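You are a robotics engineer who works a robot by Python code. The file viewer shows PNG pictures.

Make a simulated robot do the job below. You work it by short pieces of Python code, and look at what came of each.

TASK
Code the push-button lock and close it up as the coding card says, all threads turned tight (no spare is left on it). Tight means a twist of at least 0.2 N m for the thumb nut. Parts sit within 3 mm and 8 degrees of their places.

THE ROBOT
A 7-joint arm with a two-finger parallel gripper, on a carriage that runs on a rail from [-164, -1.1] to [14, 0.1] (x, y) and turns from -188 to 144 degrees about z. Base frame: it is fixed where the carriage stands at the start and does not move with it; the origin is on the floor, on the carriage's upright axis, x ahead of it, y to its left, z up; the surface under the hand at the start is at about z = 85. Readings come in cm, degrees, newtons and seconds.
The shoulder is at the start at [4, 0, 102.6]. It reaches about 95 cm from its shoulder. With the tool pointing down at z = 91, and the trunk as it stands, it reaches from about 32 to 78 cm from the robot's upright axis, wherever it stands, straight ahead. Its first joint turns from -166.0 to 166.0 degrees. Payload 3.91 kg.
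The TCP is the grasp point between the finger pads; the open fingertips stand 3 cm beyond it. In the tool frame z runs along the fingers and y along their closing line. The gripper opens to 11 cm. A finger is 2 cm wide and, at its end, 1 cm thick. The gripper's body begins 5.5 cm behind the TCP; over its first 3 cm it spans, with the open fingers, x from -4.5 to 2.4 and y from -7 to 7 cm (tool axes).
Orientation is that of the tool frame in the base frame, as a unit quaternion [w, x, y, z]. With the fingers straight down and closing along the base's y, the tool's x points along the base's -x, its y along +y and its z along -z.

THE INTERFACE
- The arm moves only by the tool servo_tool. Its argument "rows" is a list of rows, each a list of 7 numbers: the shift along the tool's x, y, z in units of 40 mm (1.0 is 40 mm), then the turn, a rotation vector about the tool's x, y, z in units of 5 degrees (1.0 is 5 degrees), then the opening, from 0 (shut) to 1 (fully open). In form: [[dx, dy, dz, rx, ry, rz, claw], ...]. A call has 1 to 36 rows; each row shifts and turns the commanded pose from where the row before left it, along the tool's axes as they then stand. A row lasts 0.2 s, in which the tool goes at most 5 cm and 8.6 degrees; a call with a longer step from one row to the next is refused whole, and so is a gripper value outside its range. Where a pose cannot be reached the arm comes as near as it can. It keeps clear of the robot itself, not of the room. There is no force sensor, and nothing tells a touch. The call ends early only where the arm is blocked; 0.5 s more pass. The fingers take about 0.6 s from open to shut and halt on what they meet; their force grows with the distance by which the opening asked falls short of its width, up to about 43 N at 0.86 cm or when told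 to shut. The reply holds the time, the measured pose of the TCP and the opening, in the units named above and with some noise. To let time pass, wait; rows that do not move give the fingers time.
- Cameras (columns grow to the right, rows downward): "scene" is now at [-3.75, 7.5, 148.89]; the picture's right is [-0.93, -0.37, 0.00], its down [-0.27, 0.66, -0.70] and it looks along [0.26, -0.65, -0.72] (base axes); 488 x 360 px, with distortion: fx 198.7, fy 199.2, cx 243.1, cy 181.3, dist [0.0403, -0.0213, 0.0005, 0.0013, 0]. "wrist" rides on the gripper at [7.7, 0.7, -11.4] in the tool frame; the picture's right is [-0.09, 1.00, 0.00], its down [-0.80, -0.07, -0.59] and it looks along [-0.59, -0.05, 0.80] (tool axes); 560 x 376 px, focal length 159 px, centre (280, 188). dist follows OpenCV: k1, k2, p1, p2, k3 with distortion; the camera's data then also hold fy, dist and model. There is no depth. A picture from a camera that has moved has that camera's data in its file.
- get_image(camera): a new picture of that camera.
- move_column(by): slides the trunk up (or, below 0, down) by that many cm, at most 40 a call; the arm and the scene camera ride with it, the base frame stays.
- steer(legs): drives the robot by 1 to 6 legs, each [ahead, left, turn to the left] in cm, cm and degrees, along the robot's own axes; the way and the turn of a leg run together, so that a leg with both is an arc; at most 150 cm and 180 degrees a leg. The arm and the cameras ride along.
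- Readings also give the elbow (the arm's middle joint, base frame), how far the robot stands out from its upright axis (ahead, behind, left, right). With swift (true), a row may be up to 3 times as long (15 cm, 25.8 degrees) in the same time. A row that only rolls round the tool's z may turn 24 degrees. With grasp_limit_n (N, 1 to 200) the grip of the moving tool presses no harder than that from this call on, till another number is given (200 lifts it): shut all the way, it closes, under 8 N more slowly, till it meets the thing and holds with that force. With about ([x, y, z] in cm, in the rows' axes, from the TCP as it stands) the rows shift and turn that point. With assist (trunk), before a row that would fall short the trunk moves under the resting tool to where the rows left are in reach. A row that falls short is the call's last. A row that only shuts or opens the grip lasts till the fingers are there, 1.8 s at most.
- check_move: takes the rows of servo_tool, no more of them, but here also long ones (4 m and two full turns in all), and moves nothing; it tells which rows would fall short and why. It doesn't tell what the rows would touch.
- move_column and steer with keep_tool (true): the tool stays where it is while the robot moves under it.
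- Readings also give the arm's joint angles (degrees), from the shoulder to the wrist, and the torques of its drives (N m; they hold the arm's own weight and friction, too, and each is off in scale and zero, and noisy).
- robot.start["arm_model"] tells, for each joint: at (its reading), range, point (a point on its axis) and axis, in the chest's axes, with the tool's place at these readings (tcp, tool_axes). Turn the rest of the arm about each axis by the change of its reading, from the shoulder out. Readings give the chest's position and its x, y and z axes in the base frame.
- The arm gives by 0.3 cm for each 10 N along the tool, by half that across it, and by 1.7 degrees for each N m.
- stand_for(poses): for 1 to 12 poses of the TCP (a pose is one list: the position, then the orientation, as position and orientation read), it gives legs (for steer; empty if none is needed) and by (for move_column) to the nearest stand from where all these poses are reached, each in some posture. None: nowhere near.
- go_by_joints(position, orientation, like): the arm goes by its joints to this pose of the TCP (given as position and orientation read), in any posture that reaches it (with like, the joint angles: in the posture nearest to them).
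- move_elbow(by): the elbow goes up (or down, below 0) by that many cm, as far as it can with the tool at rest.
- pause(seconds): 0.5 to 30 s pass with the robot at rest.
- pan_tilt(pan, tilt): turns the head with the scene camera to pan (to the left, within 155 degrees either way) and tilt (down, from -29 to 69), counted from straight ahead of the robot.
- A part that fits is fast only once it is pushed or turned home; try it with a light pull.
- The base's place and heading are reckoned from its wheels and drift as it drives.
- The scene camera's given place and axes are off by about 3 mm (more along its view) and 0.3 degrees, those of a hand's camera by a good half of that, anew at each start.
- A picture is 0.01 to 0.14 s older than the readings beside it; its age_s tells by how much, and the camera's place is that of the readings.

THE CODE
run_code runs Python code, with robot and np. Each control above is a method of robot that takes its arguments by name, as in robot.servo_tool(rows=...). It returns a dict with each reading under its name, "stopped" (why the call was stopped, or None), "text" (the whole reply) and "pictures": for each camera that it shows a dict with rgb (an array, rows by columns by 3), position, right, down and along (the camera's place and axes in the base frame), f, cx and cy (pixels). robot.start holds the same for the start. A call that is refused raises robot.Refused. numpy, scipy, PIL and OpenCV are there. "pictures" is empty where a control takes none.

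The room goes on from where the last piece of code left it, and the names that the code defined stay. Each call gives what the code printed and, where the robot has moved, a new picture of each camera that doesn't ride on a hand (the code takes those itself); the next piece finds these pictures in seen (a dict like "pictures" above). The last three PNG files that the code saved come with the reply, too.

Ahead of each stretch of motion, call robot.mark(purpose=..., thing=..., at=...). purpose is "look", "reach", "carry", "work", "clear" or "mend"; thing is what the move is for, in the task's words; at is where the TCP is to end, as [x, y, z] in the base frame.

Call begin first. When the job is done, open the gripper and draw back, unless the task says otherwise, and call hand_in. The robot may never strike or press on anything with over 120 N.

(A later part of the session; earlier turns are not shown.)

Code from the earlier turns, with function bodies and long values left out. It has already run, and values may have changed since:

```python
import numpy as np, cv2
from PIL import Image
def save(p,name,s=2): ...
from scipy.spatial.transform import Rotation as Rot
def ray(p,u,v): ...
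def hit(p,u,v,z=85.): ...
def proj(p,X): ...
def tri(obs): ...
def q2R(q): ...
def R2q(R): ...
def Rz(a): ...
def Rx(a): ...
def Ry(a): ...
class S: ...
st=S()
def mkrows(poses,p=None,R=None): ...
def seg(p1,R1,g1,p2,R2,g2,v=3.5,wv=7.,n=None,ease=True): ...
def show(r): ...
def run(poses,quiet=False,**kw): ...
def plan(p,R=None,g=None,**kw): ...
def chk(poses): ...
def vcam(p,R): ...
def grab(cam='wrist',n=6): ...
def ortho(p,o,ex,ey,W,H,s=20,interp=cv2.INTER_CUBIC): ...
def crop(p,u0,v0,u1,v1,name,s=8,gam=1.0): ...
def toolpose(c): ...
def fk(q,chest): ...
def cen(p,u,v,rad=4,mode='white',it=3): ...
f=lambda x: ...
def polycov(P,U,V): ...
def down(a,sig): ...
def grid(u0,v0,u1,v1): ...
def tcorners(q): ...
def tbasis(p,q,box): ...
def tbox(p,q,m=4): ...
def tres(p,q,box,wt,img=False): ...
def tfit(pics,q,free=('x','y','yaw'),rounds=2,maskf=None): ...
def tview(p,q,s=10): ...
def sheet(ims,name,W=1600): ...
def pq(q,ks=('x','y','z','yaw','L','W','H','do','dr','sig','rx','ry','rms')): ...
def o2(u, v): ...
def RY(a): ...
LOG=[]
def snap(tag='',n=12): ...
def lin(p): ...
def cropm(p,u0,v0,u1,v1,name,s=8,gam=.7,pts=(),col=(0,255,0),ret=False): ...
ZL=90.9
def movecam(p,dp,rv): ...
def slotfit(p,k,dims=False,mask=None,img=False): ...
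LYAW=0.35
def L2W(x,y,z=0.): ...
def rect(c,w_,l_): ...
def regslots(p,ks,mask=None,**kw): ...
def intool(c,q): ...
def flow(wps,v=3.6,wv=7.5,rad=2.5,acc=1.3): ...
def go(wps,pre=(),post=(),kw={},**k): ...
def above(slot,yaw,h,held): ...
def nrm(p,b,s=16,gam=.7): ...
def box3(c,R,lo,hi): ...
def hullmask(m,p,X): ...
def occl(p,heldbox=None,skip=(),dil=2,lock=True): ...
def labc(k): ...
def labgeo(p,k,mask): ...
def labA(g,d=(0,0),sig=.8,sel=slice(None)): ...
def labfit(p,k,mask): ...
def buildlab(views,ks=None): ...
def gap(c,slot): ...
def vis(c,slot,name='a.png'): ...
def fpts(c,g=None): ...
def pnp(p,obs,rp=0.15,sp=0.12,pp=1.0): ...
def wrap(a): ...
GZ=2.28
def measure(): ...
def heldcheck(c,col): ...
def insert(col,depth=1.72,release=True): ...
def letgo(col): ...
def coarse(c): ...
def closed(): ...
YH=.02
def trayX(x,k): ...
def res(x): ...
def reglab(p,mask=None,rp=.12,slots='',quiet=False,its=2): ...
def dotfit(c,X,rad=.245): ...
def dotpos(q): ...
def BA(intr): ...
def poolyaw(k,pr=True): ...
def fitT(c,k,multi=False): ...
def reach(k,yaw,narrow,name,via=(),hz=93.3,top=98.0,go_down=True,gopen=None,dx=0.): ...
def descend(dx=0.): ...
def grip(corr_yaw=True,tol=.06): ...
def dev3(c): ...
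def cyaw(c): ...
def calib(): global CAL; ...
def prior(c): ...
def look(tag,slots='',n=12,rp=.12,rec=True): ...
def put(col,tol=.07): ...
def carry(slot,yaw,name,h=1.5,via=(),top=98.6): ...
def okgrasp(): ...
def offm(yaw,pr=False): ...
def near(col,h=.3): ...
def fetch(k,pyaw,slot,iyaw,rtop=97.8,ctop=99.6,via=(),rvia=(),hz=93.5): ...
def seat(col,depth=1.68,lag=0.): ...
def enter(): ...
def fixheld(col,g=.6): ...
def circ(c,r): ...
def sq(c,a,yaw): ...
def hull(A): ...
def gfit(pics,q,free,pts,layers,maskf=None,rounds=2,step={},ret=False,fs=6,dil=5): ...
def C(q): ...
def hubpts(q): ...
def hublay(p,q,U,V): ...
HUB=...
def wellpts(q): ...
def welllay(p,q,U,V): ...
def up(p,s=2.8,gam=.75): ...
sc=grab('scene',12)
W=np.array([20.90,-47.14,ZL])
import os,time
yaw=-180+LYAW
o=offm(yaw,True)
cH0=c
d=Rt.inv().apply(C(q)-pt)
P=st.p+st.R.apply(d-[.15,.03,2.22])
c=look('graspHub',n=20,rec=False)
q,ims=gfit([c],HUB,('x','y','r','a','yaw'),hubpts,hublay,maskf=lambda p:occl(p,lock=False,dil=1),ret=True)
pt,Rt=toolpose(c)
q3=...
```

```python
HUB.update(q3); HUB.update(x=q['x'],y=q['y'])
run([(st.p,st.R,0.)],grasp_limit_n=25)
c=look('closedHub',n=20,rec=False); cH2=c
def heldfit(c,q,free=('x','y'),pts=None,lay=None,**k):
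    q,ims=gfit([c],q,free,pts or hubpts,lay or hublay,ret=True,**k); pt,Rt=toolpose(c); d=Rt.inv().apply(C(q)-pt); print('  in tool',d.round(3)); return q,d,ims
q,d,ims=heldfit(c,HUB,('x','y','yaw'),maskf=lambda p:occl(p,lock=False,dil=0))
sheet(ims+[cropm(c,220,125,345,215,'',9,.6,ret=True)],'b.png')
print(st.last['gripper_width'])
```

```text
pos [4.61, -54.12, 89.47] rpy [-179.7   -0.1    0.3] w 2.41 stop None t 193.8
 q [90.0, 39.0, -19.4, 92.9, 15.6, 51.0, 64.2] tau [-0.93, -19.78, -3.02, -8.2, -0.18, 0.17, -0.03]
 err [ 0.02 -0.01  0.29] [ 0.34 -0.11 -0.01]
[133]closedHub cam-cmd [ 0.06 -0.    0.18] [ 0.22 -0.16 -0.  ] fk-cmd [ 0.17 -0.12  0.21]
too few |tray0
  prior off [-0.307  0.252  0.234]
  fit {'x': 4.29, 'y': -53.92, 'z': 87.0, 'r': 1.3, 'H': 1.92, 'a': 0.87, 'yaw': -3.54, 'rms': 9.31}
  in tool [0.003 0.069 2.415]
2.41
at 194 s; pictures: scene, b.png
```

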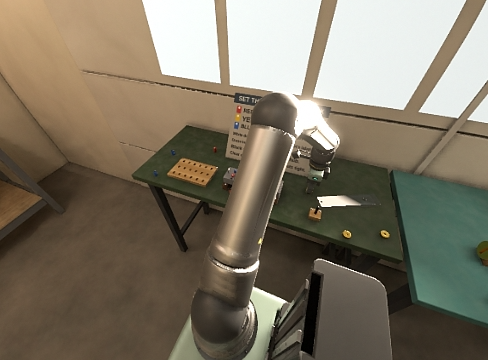

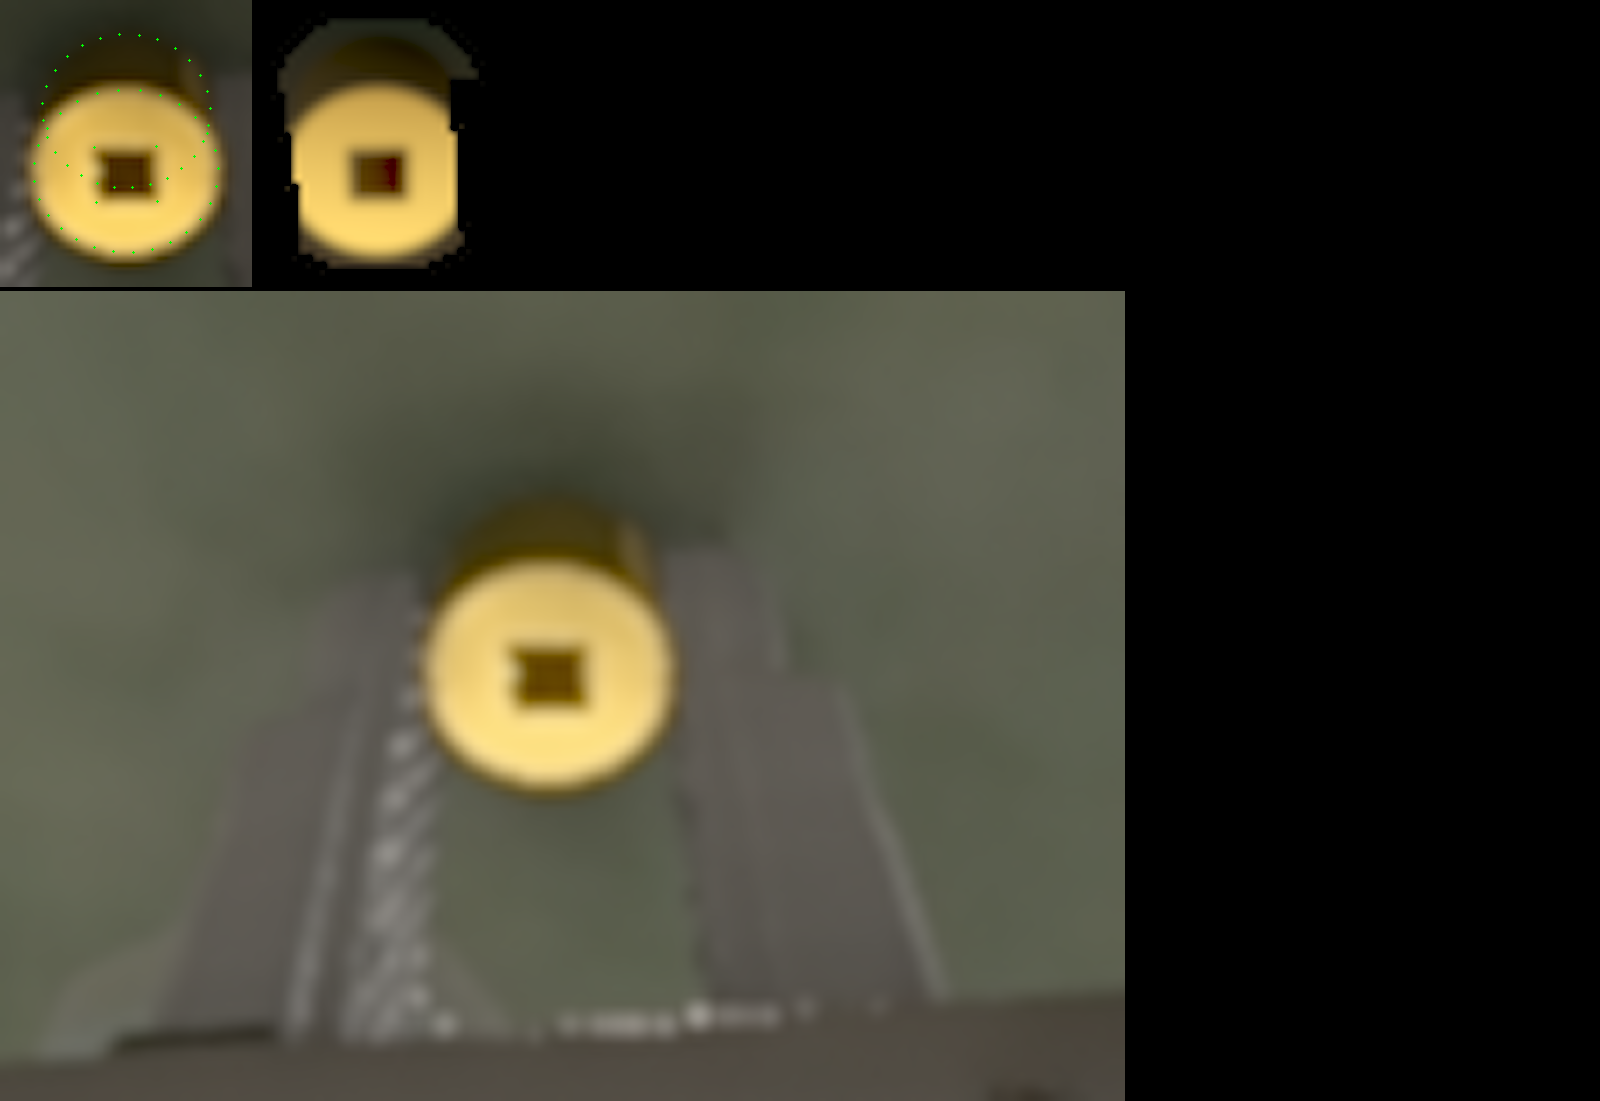

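```python
st.held=np.array([.02,.06,2.39]); st.hs=np.array([1.35,1.35,0]); st.hh=2.0; HH=1.95
robot.mark(purpose='carry',thing='brass hub',at=[20.9,-47.14,94.2])
yaw=st.yaw; P=W+[0,0,1.0]-RY(yaw).apply(st.held+[0,0,HH])-offm(yaw)*[1,1,.5]; print(P)
go([(*st.p[:2],94,yaw,0),(11,-51.6,99.3,yaw,0),(*P[:2],99.3,yaw,0),(*P,yaw,0)],rad=2.2)
c=look('hoverWell',n=20); 
def heldq(c,q,d,yaw=None):
    pt,Rt=toolpose(c); X=pt+Rt.apply(d); return dict(q,x=X[0],y=X[1],z=X[2])
q,d,ims=heldfit(c,heldq(c,HUB,st.held),('x','y','yaw'),maskf=lambda p:occl(p,lock=False,dil=0))
pt,Rt=toolpose(c); foot=pt+Rt.apply(d+[0,0,HH]); print('foot-well',(foot-W).round(3))
sheet(ims+[cropm(c,235,120,330,205,'',12,.6,pts=np.r_[circ(W,1.365),circ(foot,1.3)[::2]],ret=True)],'b.png')
Image.fromarray(up(c)).save('a.png')
```

```text
[ 21.252 -47.354  96.108]
pos [21.24, -47.38, 96.32] rpy [-179.8    0.1   -0.1] w 0.06 stop None t 196.5
 q [69.8, 22.3, -19.8, 108.0, 9.4, 51.1, 85.6] tau [-0.62, -15.28, -1.95, -8.76, 0.01, 0.09, -0.12]
 err [-0.01 -0.03  0.21] [-0.11  0.11 -0.12]
[134]hoverWell cam-cmd [-0.01 -0.05  0.21] [-0.15  0.03 -0.09] fk-cmd [ 0.03 -0.06  0.14]
reg 84950XZYC| [-0.462  0.237 -0.017 -0.005 -0.025 -0.099] rms 0.06
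  off [-0.467  0.199  0.194] prior [-0.385  0.273  0.166] [-0.15  0.   -0.19]
  fit {'x': 21.38, 'y': -47.18, 'z': 93.91, 'r': 1.3, 'H': 1.92, 'a': 0.87, 'yaw': -142.43, 'rms': 7.56}
  in tool [0.591 0.023 2.39 ]
foot-well [ 0.476 -0.048  1.062]
at 196 s; pictures: scene, b.png, a.png
```

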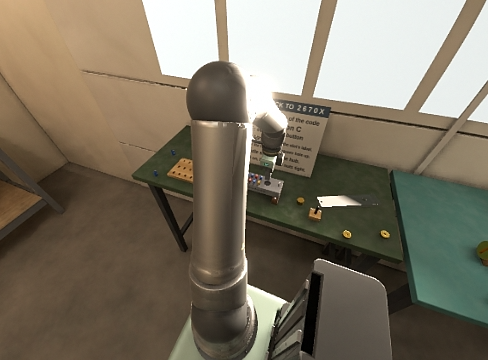

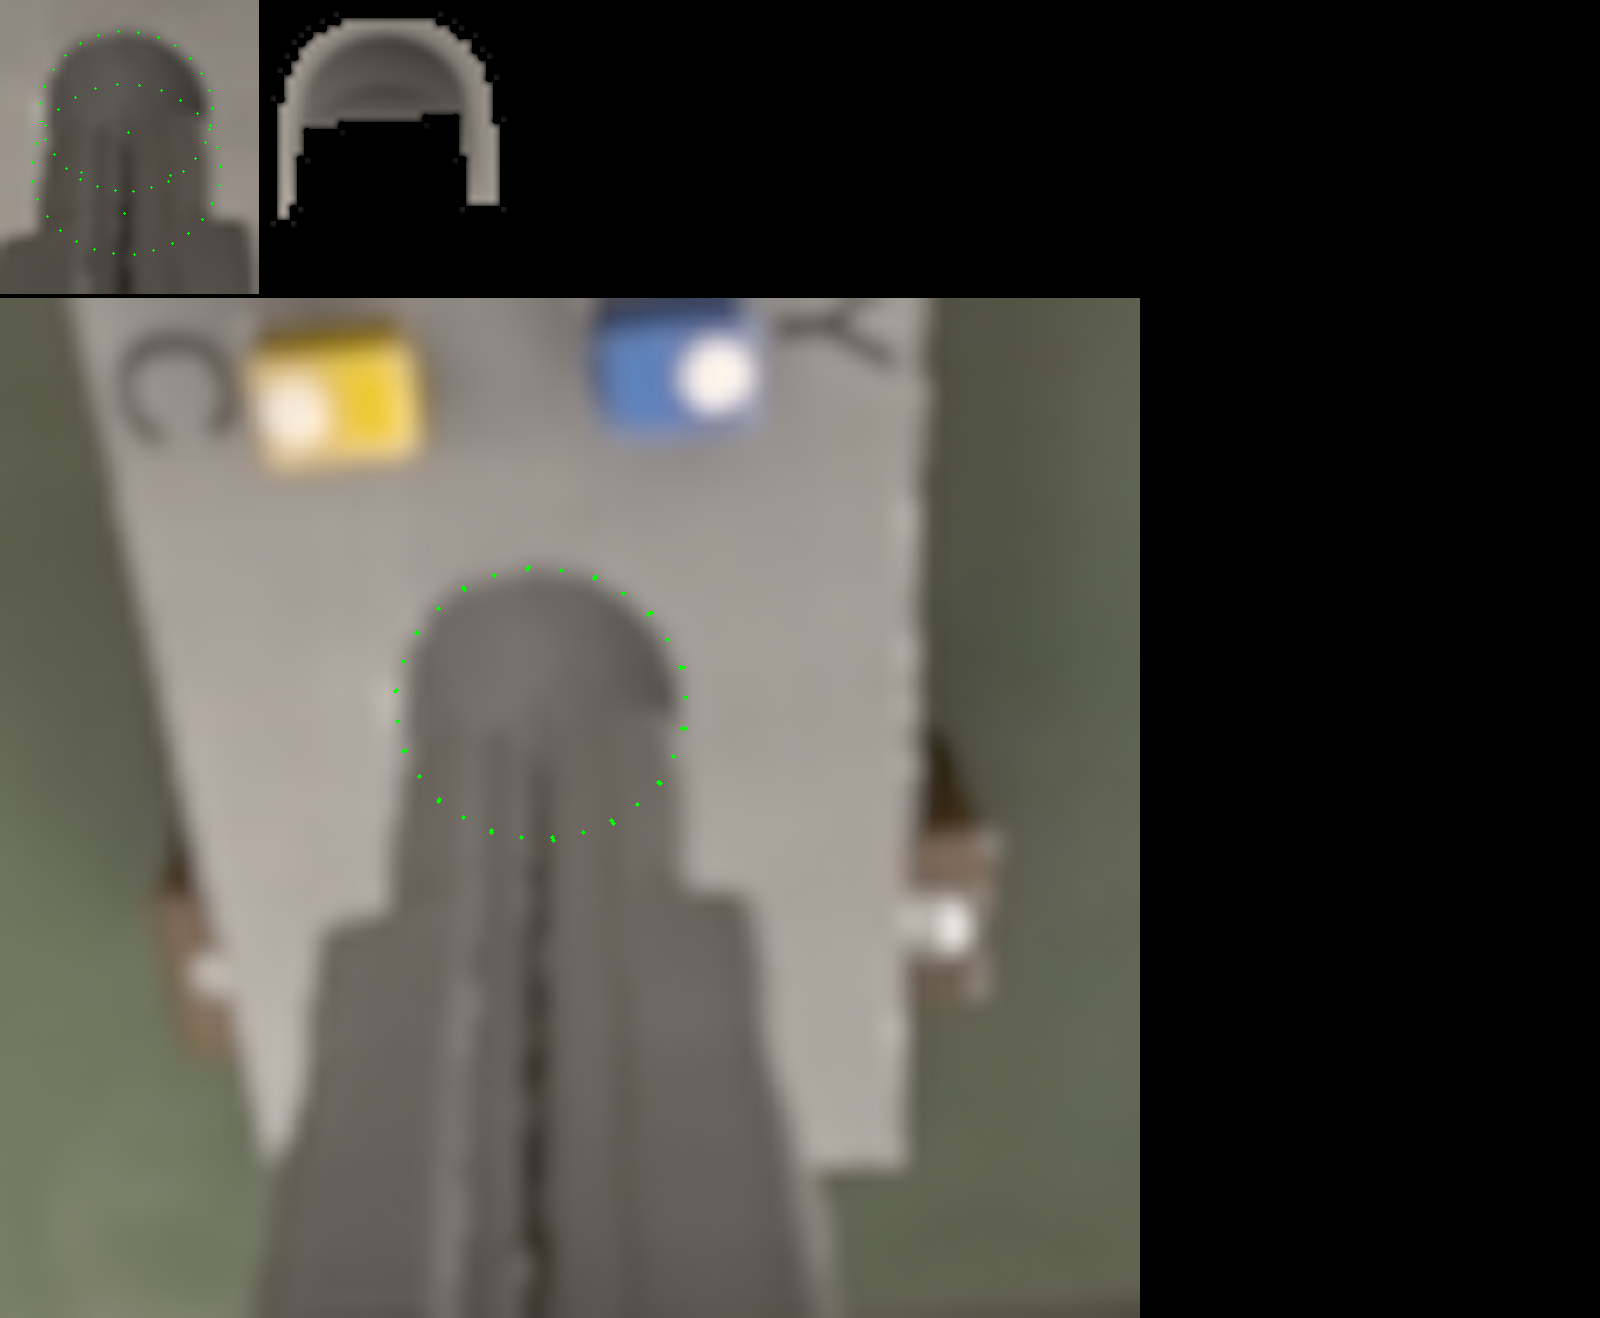

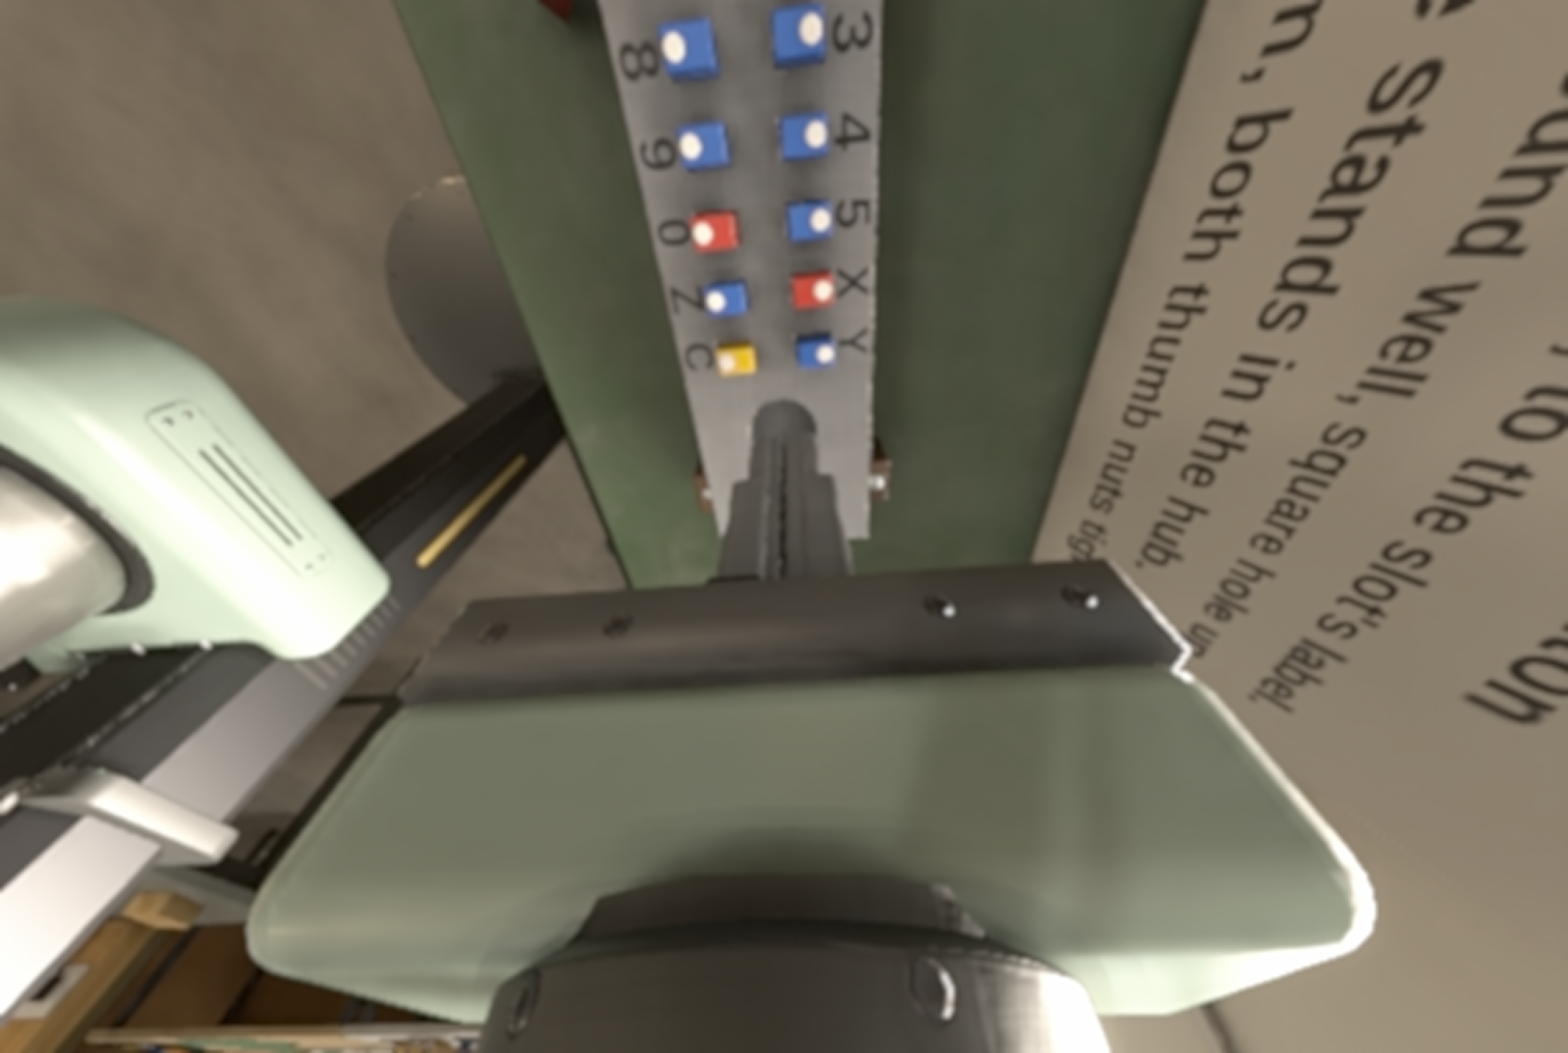

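```python
st.held=None
sc2=grab('scene',20)
a=cropm(sc2,255,165,345,235,'',14,.7,ret=True); b=cropm(sc,255,165,345,235,'',14,.7,ret=True)
Image.fromarray(a).save('a.png'); Image.fromarray(b).save('b.png')
print(hit(sc2,300,200,86.),hit(sc,309.2,189,86))
```

```text
[  7.667 -48.145  86.   ] [  5.167 -55.526  86.   ]
at 196 s; pictures: a.png, b.png
```

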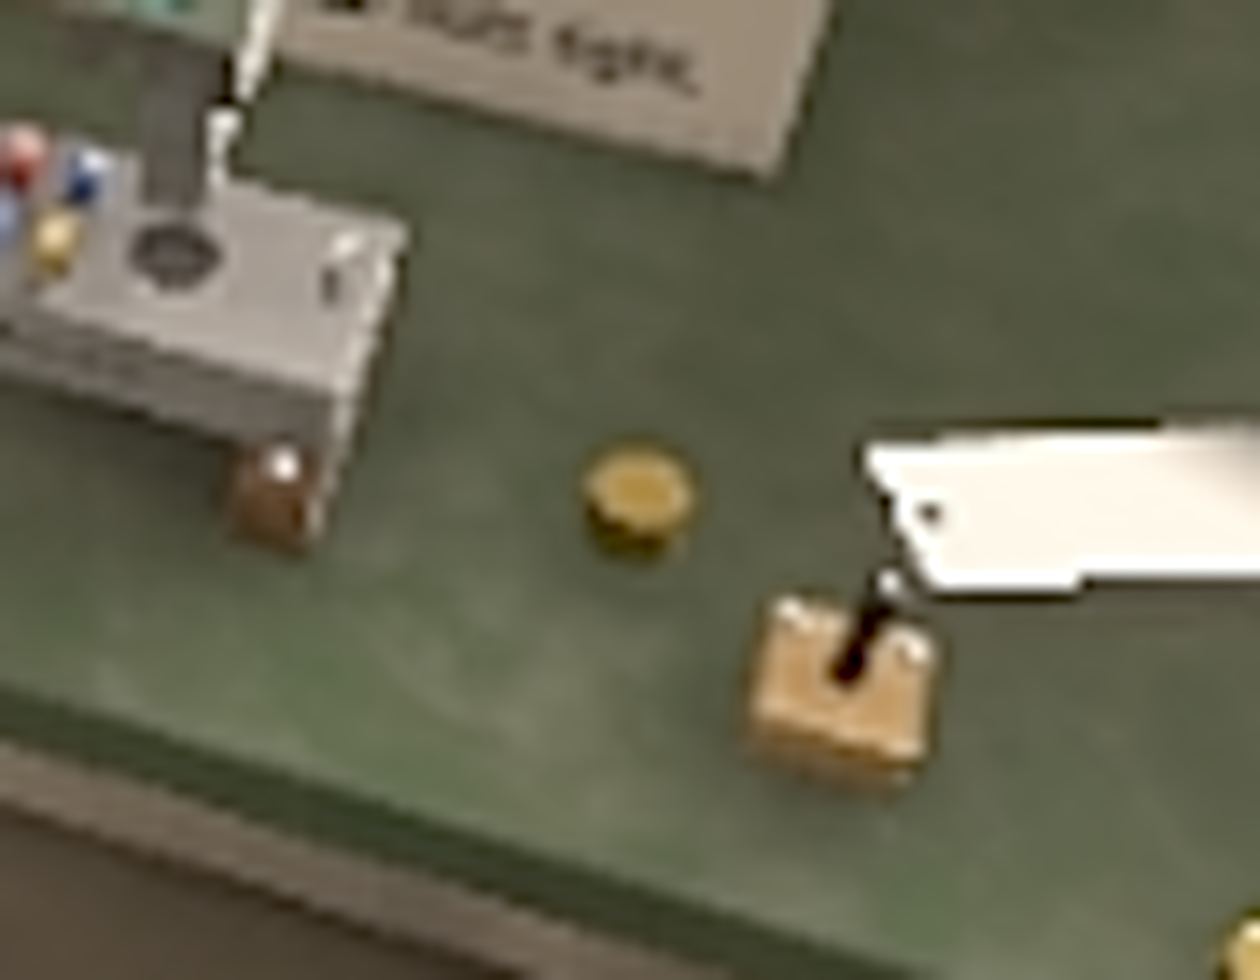

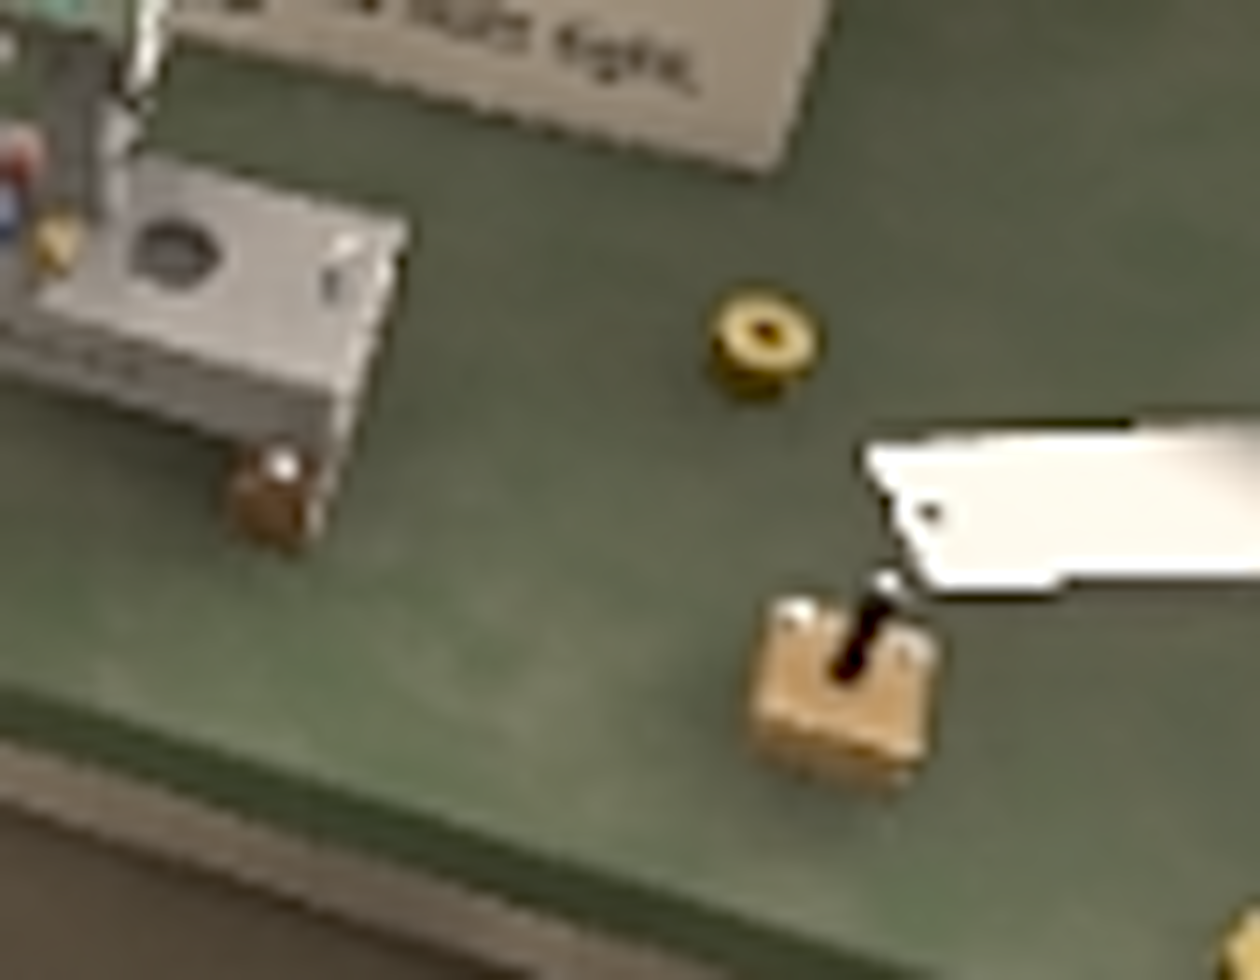

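```python
h0=hit(sc,309.14,188.43,86.97); h1=hit(sc2,300.2,199.5,86.97); bias=np.array([4.37,-53.95,86.97])-h0; print(h0,h1,bias,h1+bias)
HP=h1+bias
# spindle top
obs=[(LOG[7],525/2.8-.32,195/2.8-.32),(LOG[46],201/2.8-.32,381/2.8-.32),(LOG[131],499/2.8-.32,577/2.8-.32)]
print(tri(obs))
obs=[(LOG[7],583/2.8-.32,196/2.8-.32),(LOG[46],283/2.8-.32,358/2.8-.32),(LOG[131],538/2.8-.32,526/2.8-.32)]
print(tri(obs))
for nm,uv in dict(n1=(1110,748),n2=(1232,747),cA=(1015,630),cB=(1027,661),cC=(1208,655),cD=(1195,622)).items(): print(nm,hit(sc,uv[0]/3.2-.34,uv[1]/3.2-.34,86.5)+bias)
am=robot.start['arm_model']; print(am)
```

```text
[  5.317 -54.868  86.97 ] [  7.679 -47.571  86.97 ] [-0.947  0.918  0.   ] [  6.732 -46.652  86.97 ]
(array([  0.555, -42.302,  90.717]), [array([-0.17, -0.59]), array([0.79, 0.34]), array([-0.34,  0.15])])
(array([  0.607, -42.287,  87.189]), [array([-1.47, -0.17]), array([-0.2 , -0.41]), array([-0.35, -0.57])])
n1 [-10.763 -37.913  86.5  ]
n2 [-22.786 -42.947  86.5  ]
cA [  0.773 -51.081  86.5  ]
cB [ -1.191 -46.618  86.5  ]
cC [-21.234 -55.693  86.5  ]
cD [-20.062 -60.882  86.5  ]
{'at': [85.79, 4.22, -11.53, 97.26, 0.87, 78.59, -97.47], 'range': [[-164.0, 164.0], [-84.0, 118.0], [-147.0, 147.0], [2.0, 147.0], [-164.0, 164.0], [-115.0, 115.0], [-172.0, 172.0]], 'point': [[4.0, 0.0, -16.0], [4.0, 0.0, 0.0], [4.06, -0.84, 11.37], [3.72, -6.53, 37.62], [2.21, -18.48, 39.05], [-0.9, -42.27, 34.21], [-0.9, -42.27, 27.21]], 'axis': [[0.0, 0.0, -1.0], [0.9973, 0.0733, 0.0], [0.0054, -0.0734, 0.9973], [0.9918, -0.127, -0.0147], [-0.1274, -0.972, -0.1977], [0.9915, -0.1299, 0.0001], [0.0001, -0.0001, -1.0]], 'slides': [False, False, False, False, False, False, False], 'tcp': [-0.9, -42.27, 13.71], 'tool_axes': [[-1.0, -0.0001, -0.0001], [-0.0001, 1.0, -0.0001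], [0.0001, -0.0001, -1.0]]}
at 196 s; pictures: none, as the robot has not moved
```

```python
print([(c['tag'],c['read']['gripper_width']) for c in LOG if c['tag'].startswith(('closed','hover')) and c['read']['gripper_width']<2.6][:30])
def studpts(q): return np.r_[circ(C(q),q['r']),circ([q['x'],q['y'],ZL],q['r'])]
SA=dict(x=16.3,y=-47.2,z=93.9,r=.3); SB=dict(x=37.7,y=-47.05,z=93.9,r=.3)
def around(p,X,pts,m=6,s=8,gam=.75):
    A=proj(p,X); return cropm(p,max(int(A[:,0].min())-m,0),max(int(A[:,1].min())-m,0),int(A[:,0].max())+m+1,int(A[:,1].max())+m+1,'',s,gam,pts=pts,ret=True)
ims=[around(LOG[i],studpts(SA),studpts(SA)[::7]) for i in (9,12,16,22,46,52,104,109,3)]+[around(LOG[i],studpts(SB),studpts(SB)[::7]) for i in (9,16,27,32,46,3,6)]
sheet(ims,'a.png')
```

```text
[('hoverR4', 2.39), ('closed', 0.69), ('hover2', 0.69), ('hoverR1', 2.08), ('hoverX', 0.7), ('hoverR2', 2.2), ('closed', 0.74), ('hover0', 0.7), ('hoverR6', 2.13), ('closed', 0.7), ('hover7', 0.7), ('hoverR7', 2.3), ('closed', 1.13), ('hover6', 1.12), ('hoverY', 2.23), ('closed', 0.73), ('hoverC', 0.73), ('hoverB1', 2.38), ('closed', 1.12), ('hover9', 1.12), ('hoverB5', 2.34), ('closed', 1.14), ('hover8', 1.14), ('hoverB3', 2.3), ('closed', 1.11), ('hover1', 1.1), ('hoverB2', 2.33), ('closed', 1.11), ('hover3', 1.11), ('hoverB8', 2.36)]
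at 196 s; pictures: none, as the robot has not moved
```

View /workdir/runs/start0/a.png

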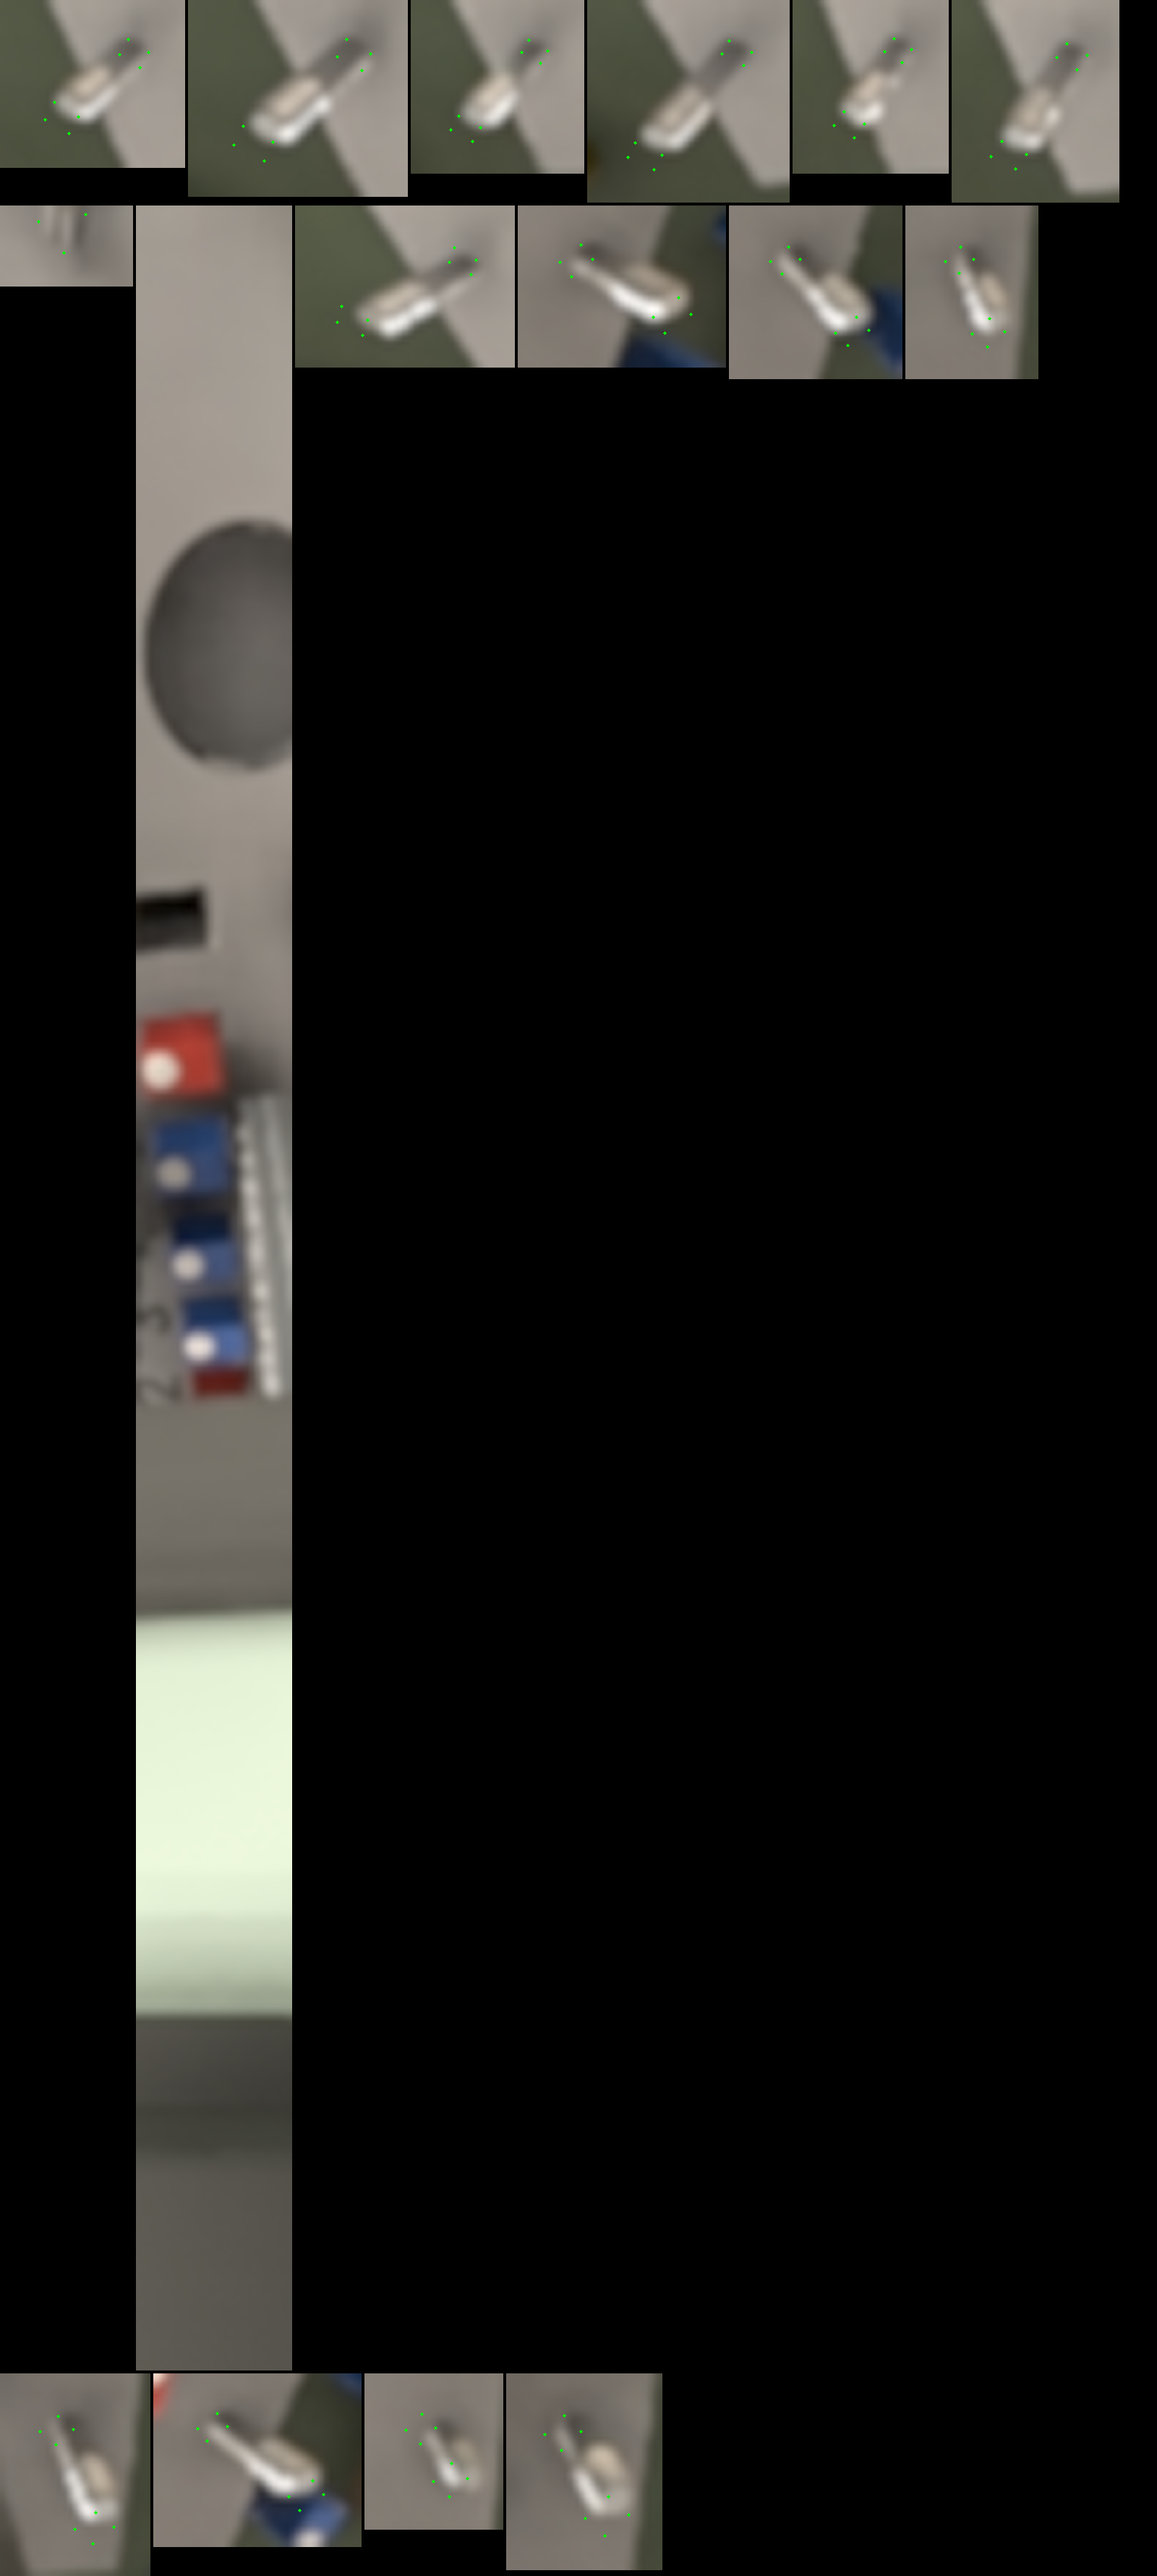

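```python
def sheet(ims,name,W=1560,H=1500):
    x=y=h=0; out=np.zeros((6000,W,3),np.uint8)
    for a in ims:
        a=a[:900,:W]
        if x+a.shape[1]>W: x=0;y+=h+4;h=0
        out[y:y+a.shape[0],x:x+a.shape[1]]=a; x+=a.shape[1]+4; h=max(h,a.shape[0])
    im=Image.fromarray(out[:y+h])
    if im.height>H: im=im.resize((int(W*H/im.height),H),Image.LANCZOS)
    im.save(name)
st.lean=0.
def RL(yaw,lean): return RY(yaw)*Rot.from_euler('y',lean,degrees=True)
def flow2(wps,tp=(0,0,0),v=3.2,wv=7.,rad=2.5,acc=1.1,start=None):
    """wps (x,y,z,yaw,lean,g) for tool point tp"""
    tp=np.array(tp,float)
    s0=[*(st.p+st.R.apply(tp)),st.yaw,st.lean,st.g] if start is None else list(start)
    P=np.array([s0]+[list(w_) for w_ in wps],float)
    dist=lambda d:np.maximum(np.linalg.norm(d[...,:3],axis=-1),np.linalg.norm(d[...,3:5],axis=-1)*v/wv)+1e-6
    pts=[P[0]]
    for i in range(1,len(P)-1):
        a,b=P[i-1]-P[i],P[i+1]-P[i]; A=P[i]+a*min(.5,rad/dist(a)); B=P[i]+b*min(.5,rad/dist(b))
        for t in np.linspace(0,1,12): pts.append((1-t)**2*A+2*t*(1-t)*P[i]+t*t*B)
    pts.append(P[-1]); pts=np.array(pts); s_=np.r_[0,np.cumsum(dist(np.diff(pts,axis=0)))]; L=s_[-1]
    vp=min(v,np.sqrt(L*acc)); ta=vp/acc; Tt=L/vp+ta; n=max(1,int(np.ceil(Tt))); t=np.arange(1,n+1)/n*Tt
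    ss=np.where(t<ta,.5*acc*t**2,np.where(t>Tt-ta,L-.5*acc*(Tt-t)**2,.5*acc*ta**2+vp*(t-ta)))
    Q=np.stack([np.interp(ss,s_,pts[:,j]) for j in range(6)],1); Q[-1]=P[-1]
    return [(r[:3]-RL(r[3],r[4]).apply(tp),RL(r[3],r[4]),r[5]) for r in Q],P[-1]
def go2(wps,kw={},pre=(),post=(),**k):
    g0=st.g
    if pre: st.g=pre[-1]
    ps,e=flow2(wps,**k); st.g=g0
    ps=[(st.p,st.R,g) for g in pre]+ps; ps+=[(ps[-1][0],ps[-1][1],g) for g in post]
    r=run(ps,**kw); st.yaw,st.lean=e[3],e[4]; return r
def boxgrid(lo,hi,s=.5):
    ax=[np.linspace(a,b,max(2,int((b-a)/s)+1)) for a,b in zip(lo,hi)]; G=np.stack(np.meshgrid(*ax),-1).reshape(-1,3)
    return G[((G==lo)|(G==hi)).any(1)]
cardp=np.array([[x,-62.5-.51*h,85+h] for x in np.arange(5.3,47,1.) for h in np.arange(0,28,1.)])
OB=dict(lock=boxgrid((15.1,-50.7,85),(39.2,-43.5,90.9)),tumb=boxgrid((23.6,-49.2,90.9),(36,-45,91.9)),studA=boxgrid((15.9,-47.6,90.9),(16.7,-46.8,93.7),.4),studB=boxgrid((37.3,-47.45,90.9),(38.1,-46.65,93.7),.4),foot=boxgrid((15.3,-52.6,85),(17.7,-41.6,87.6)),
  spindle=boxgrid((.1,-42.8,87),(1.05,-41.8,91.1),.4),block=boxgrid((-1.8,-44.6,85),(2.9,-40,87.3)),card=cardp,nut1=boxgrid((-12.4,-39.5,85),(-9.2,-36.3,87)),nut2=boxgrid((-24.4,-44.5,85),(-21.2,-41.3,87)),
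  cover=np.array([[.9,-51.2,0]])+Rz(205).apply(boxgrid((0,-6,85),(24,0.3,86.8))))
def handboxes(g):
    w=5.5*g; B=[((-4.5,-7,-8.5),(2.4,7,-5.5)),((-6,-5.5,-16),(4,5.5,-8.5)),((5,-4,-15.5),(10.2,5,-9.3)),((-6.5,-6.5,-27),(6.5,6.5,-16))]
    for s_ in(1,-1):
        B+=[((-1,min(s_*w,s_*(w+1)),0),(1,max(s_*w,s_*(w+1)),3)),((-1,min(s_*w,s_*(w+1.7)),-5.5),(1,max(s_*w,s_*(w+1.7)),.4))]
    return [(np.array(a,float),np.array(b,float)) for a,b in B]
def clear(poses,gmin=0,off=None,skip=()):
    out={}
    for p,R,g in poses:
        p=p+(offm(st.yaw) if off is None else off)
        for j,(lo,hi) in enumerate(handboxes(max(g,gmin))):
            z=box3(p,R,lo,hi)[:,2].min()-85.05; k='table_f' if j>3 else 'table_b'
            if z<out.get(k,(99,))[0]: out[k]=(round(z,1),j)
            for k,X in OB.items():
                if k in skip: continue
                Y=R.inv().apply(X-p); d=np.linalg.norm(np.maximum(np.maximum(lo-Y,Y-hi),0),axis=1).min()
                if d<out.get(k,(99,))[0]: out[k]=(round(d,1),j)
    print({k:(float(v[0]),v[1]) for k,v in out.items() if v[0]<5})
TPH=np.array([-.24,0,2.745]); hc=np.array([6.73,-46.65,86.0])
for yaw in(-150,-135,-120,-90):
    print(yaw,end=' '); R=RL(yaw,45); clear([(hc-R.apply(TPH),R,.36)],off=0)
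R=RL(-90,-45); clear([(hc-R.apply([.24,0,2.745]),R,.36)],off=0)
for X in([-10,-45,86.2],[-13,-46,86.2]):
  for yaw in(-120,-90,-60,-33):
    print(X,yaw,end=' '); clear([(np.array(X)-RL(yaw,l).apply([0,0,2.75]),RL(yaw,l),.36) for l in(-45,0,45)],off=0)
```

```text
-150 {'table_b': (3.8, 0), 'spindle': (1.9, 0), 'block': (0.0, 7), 'cover': (2.0, 0), 'table_f': (0.2, 4)}
-135 {'table_b': (3.8, 0), 'spindle': (3.1, 7), 'block': (0.7, 7), 'cover': (2.0, 0), 'table_f': (0.2, 4)}
-120 {'table_b': (3.8, 0), 'spindle': (3.4, 7), 'block': (1.4, 6), 'card': (2.7, 3), 'cover': (2.0, 0), 'table_f': (0.2, 4)}
-90 {'table_b': (3.8, 0), 'lock': (2.4, 0), 'studA': (3.7, 0), 'foot': (3.3, 0), 'spindle': (3.9, 6), 'block': (1.3, 6), 'card': (0.0, 3), 'cover': (2.8, 7), 'table_f': (0.2, 4)}
{'table_b': (2.4, 2), 'lock': (2.9, 0), 'studA': (3.7, 0), 'foot': (3.9, 0), 'spindle': (1.2, 0), 'block': (0.2, 7), 'cover': (4.1, 6), 'table_f': (0.2, 4)}
[-10, -45, 86.2] -120 {'table_b': (2.5, 2), 'spindle': (0.1, 0), 'block': (3.0, 0), 'nut1': (1.3, 7), 'cover': (0.4, 5), 'table_f': (0.3, 6)}
[-10, -45, 86.2] -90 {'table_b': (2.5, 2), 'spindle': (4.0, 0), 'block': (4.1, 0), 'nut1': (2.3, 7), 'cover': (0.6, 5), 'table_f': (0.3, 6)}
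[-10, -45, 86.2] -60 {'table_b': (2.5, 2), 'spindle': (3.8, 0), 'block': (3.7, 5), 'card': (4.5, 3), 'nut1': (1.5, 5), 'nut2': (3.6, 0), 'cover': (1.4, 7), 'table_f': (0.3, 6)}
[-10, -45, 86.2] -33 {'table_b': (2.5, 2), 'spindle': (0.3, 0), 'block': (1.6, 0), 'nut1': (1.1, 5), 'nut2': (1.7, 2), 'cover': (0.5, 7), 'table_f': (0.3, 6)}
[-13, -46, 86.2] -120 {'table_b': (2.5, 2), 'spindle': (2.6, 0), 'block': (3.3, 0), 'nut1': (2.6, 7), 'nut2': (4.2, 7), 'cover': (0.5, 5), 'table_f': (0.3, 6)}
[-13, -46, 86.2] -90 {'table_b': (2.5, 2), 'nut1': (3.0, 5), 'nut2': (4.5, 0), 'cover': (0.9, 5), 'table_f': (0.3, 6)}
[-13, -46, 86.2] -60 {'table_b': (2.5, 2), 'nut1': (2.1, 5), 'nut2': (3.3, 0), 'cover': (1.6, 7), 'table_f': (0.3, 6)}
[-13, -46, 86.2] -33 {'table_b': (2.5, 2), 'spindle': (2.8, 0), 'block': (1.6, 0), 'nut1': (2.2, 5), 'nut2': (2.9, 2), 'cover': (0.7, 7), 'table_f': (0.3, 6)}
at 196 s; pictures: none, as the robot has not moved
```

```python
def minclear(poses):
    best=(99,None)
    for p,R,g in poses:
        for j,(lo,hi) in enumerate(handboxes(g)):
            for k,X in OB.items():
                Y=R.inv().apply(X[::2]-p); d=np.linalg.norm(np.maximum(np.maximum(lo-Y,Y-hi),0),axis=1).min()
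                if d<best[0]: best=(round(float(d),1),k,j)
    return best
res_=[]
for x in(6,7,8,9,10):
  for y in(-42,-44,-46,-48,-50):
    for yaw in(-130,-115,-100,-85):
        X=np.array([x,y,86.2]); res_.append((minclear([(X-RL(yaw,l).apply([0,0,2.75]),RL(yaw,l),.33) for l in(-45,45)]),x,y,yaw))
for r in sorted(res_,key=lambda r:-r[0][0])[:8]: print(r)
res_=[]
for x in(-7,-9,-11,-13,-16):
  for y in(-42,-43.5,-45):
    for yaw in(-105,-90,-75,-60):
        X=np.array([x,y,86.2]); res_.append((minclear([(X-RL(yaw,l).apply([0,0,2.75]),RL(yaw,l),.33) for l in(-45,45)]),x,y,yaw))
for r in sorted(res_,key=lambda r:-r[0][0])[:8]: print(r)
```

```text
((1.8, 'spindle', 0), 9, -42, -115)
((1.8, 'lock', 5), 9, -44, -115)
((1.4, 'card', 3), 8, -44, -100)
((1.4, 'card', 3), 9, -44, -100)
((1.3, 'block', 7), 8, -42, -100)
((1.3, 'lock', 0), 10, -44, -100)
((1.1, 'block', 7), 7, -44, -100)
((1.1, 'foot', 5), 10, -42, -115)
((2.0, 'cover', 5), -13, -45, -90)
((2.0, 'nut2', 7), -16, -45, -105)
((1.9, 'cover', 5), -11, -45, -75)
((1.8, 'nut1', 5), -13, -45, -75)
((1.7, 'nut1', 5), -13, -43.5, -105)
((1.7, 'cover', 5), -13, -45, -105)
((1.7, 'nut2', 7), -16, -45, -90)
((1.5, 'nut1', 5), -9, -43.5, -75)
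at 196 s; pictures: none, as the robot has not moved
```

```python
def iksim(poses,q=None,chest=(14,0.1,102.55),pr=4):
    q=np.array(st.last['joint angles'] if q is None else q,float); out=[]
    for p,R,g in poses:
        for it in range(4):
            p0,R0=fk(q,chest); e=np.r_[p-p0,15*(R*R0.inv()).as_rotvec()]; J=np.zeros((6,7))
            for j in range(7):
                dq=q.copy(); dq[j]+=.01; p1,R1=fk(dq,chest); J[:,j]=np.r_[p1-p0,15*(R1*R0.inv()).as_rotvec()]/.01
            q=q+J.T@np.linalg.solve(J@J.T+1e-5*np.eye(6),e)
        out.append(q.copy())
    out=np.array(out)
    if pr: print(out[::pr].round(0)); print(out[-1].round(0),'max step',np.abs(np.diff(out,axis=0)).max(0).round(0))
    return out
F=np.array([9,-43.2,86.3]); FY=-115
ps1,e1=flow2([(*(st.p+st.R.apply(TPH))[:2],96,-180,0,.1),(10,-47,96,-150,10,.33),(6.73,-46.65,90,-125,45,.35),(*hc,-125,45,.35)],tp=TPH)
ps2,e2=flow2([(*hc[:2],87.5,-125,45,.25),(*F[:2],87.5,FY,-45,.25),(*F,FY,-45,.25)],tp=TPH,start=e1)
ps3,e3=flow2([(*F,FY,45,.33)],tp=TPH,start=e2)
for ps in(ps1,ps2,ps3): clear(ps,off=0)
Q=iksim(ps1+ps2+ps3)
print(len(ps1),len(ps2),len(ps3))
chk((ps1+ps2+ps3)[::2])
```

```text
{'table_b': (3.8, 0), 'lock': (2.7, 6), 'tumb': (2.2, 6), 'studA': (2.0, 6), 'spindle': (3.3, 7), 'block': (1.3, 7), 'card': (4.1, 3), 'cover': (2.0, 0), 'table_f': (0.2, 4)}
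{'table_b': (2.4, 2), 'lock': (2.6, 5), 'studA': (2.0, 0), 'foot': (2.1, 5), 'spindle': (3.5, 7), 'block': (1.6, 6), 'card': (4.3, 3), 'cover': (2.5, 0), 'table_f': (0.2, 6)}
{'table_b': (2.7, 2), 'lock': (2.4, 5), 'studA': (1.1, 0), 'foot': (2.1, 5), 'spindle': (2.6, 0), 'block': (1.9, 7), 'card': (2.6, 3), 'cover': (2.3, 0), 'table_f': (0.2, 4)}
[[ 70.  22. -20. 108.   9.  52.  86.]
 [ 83.  21. -17. 105.  13.  58.  56.]
 [ 97.  31. -13.  94.  19.  74.  25.]
 [104.  49.  -8.  76.  16.  97.  11.]
 [104.  54.  -8.  74.  16.  97.   9.]
 [ 99.  39. -10.  94.  12.  72.   8.]
 [ 91.  24. -13. 117.   7.  37.  11.]
 [ 66.  19. -34. 137.  -7.  -2.  28.]
 [ 51.  28. -46. 147.  -0. -29.  29.]
 [ 72.  19. -28. 138. -16.  -1.  35.]
 [109.  24.   9. 118.  -6.  38.  19.]
 [112.  39.  11.  97.  -1.  72.  13.]
 [112.  50.  11.  84.   1.  91.  13.]]
[112.  50.  11.  84.   1.  91.  13.] max step [18.  5. 19.  6.  6. 11. 11.]
16 17 16
every row is in reach
at 196 s; pictures: scene
```

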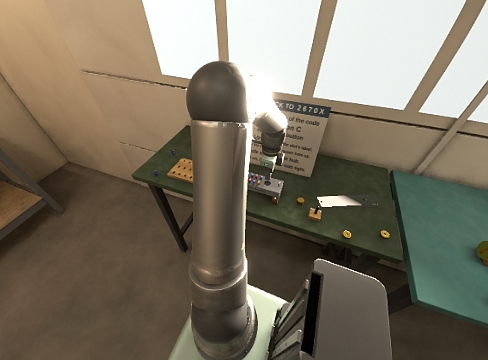

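```python
F=np.array([-13,-44.8,86.3]); FY=-90
ps2,e2=flow2([(6.7,-47,88.2,-125,45,.25),(2,-50,88.6,-115,40,.25),(-5,-49,88.6,-100,10,.25),(*F[:2],87.8,FY,-45,.25),(*F,FY,-45,.25)],tp=TPH,start=e1)
ps3,e3=flow2([(*F,FY,45,.33)],tp=TPH,start=e2)
for ps in(ps2,ps3): clear(ps,off=0)
Q=iksim(ps1+ps2+ps3)
print(len(ps1),len(ps2),len(ps3))
chk((ps1+ps2+ps3)[::2])
```

```text
{'table_b': (2.4, 2), 'spindle': (3.5, 7), 'block': (1.6, 6), 'card': (4.2, 3), 'nut1': (2.0, 5), 'cover': (1.1, 6), 'table_f': (0.2, 6)}
{'table_b': (2.7, 2), 'nut1': (2.1, 5), 'cover': (2.0, 5), 'table_f': (0.2, 4)}
[[ 70.  22. -20. 108.   9.  52.  86.]
 [ 83.  21. -17. 105.  13.  58.  56.]
 [ 97.  31. -13.  94.  19.  74.  25.]
 [104.  49.  -8.  76.  16.  97.  11.]
 [104.  54.  -8.  74.  16.  97.   9.]
 [105.  52.  -8.  68.   6.  93.  -2.]
 [109.  38.  -8.  89.   3.  61. -17.]
 [126.  27.   3. 111.  15.  27. -41.]
 [180.  41.  53. 122.  36.   1. -89.]
 [176.  41.  49. 121.  37.   2. -89.]
 [125.  31.  -4. 107.  20.  33. -54.]
 [111.  43. -16.  86.   3.  64. -36.]
 [108.  60. -19.  62.  -4.  95. -32.]]
[108.  63. -20.  57.  -6. 100. -32.] max step [17.  8. 18.  6.  8.  9. 14.]
16 19 16
every row is in reach
at 196 s; pictures: scene
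```

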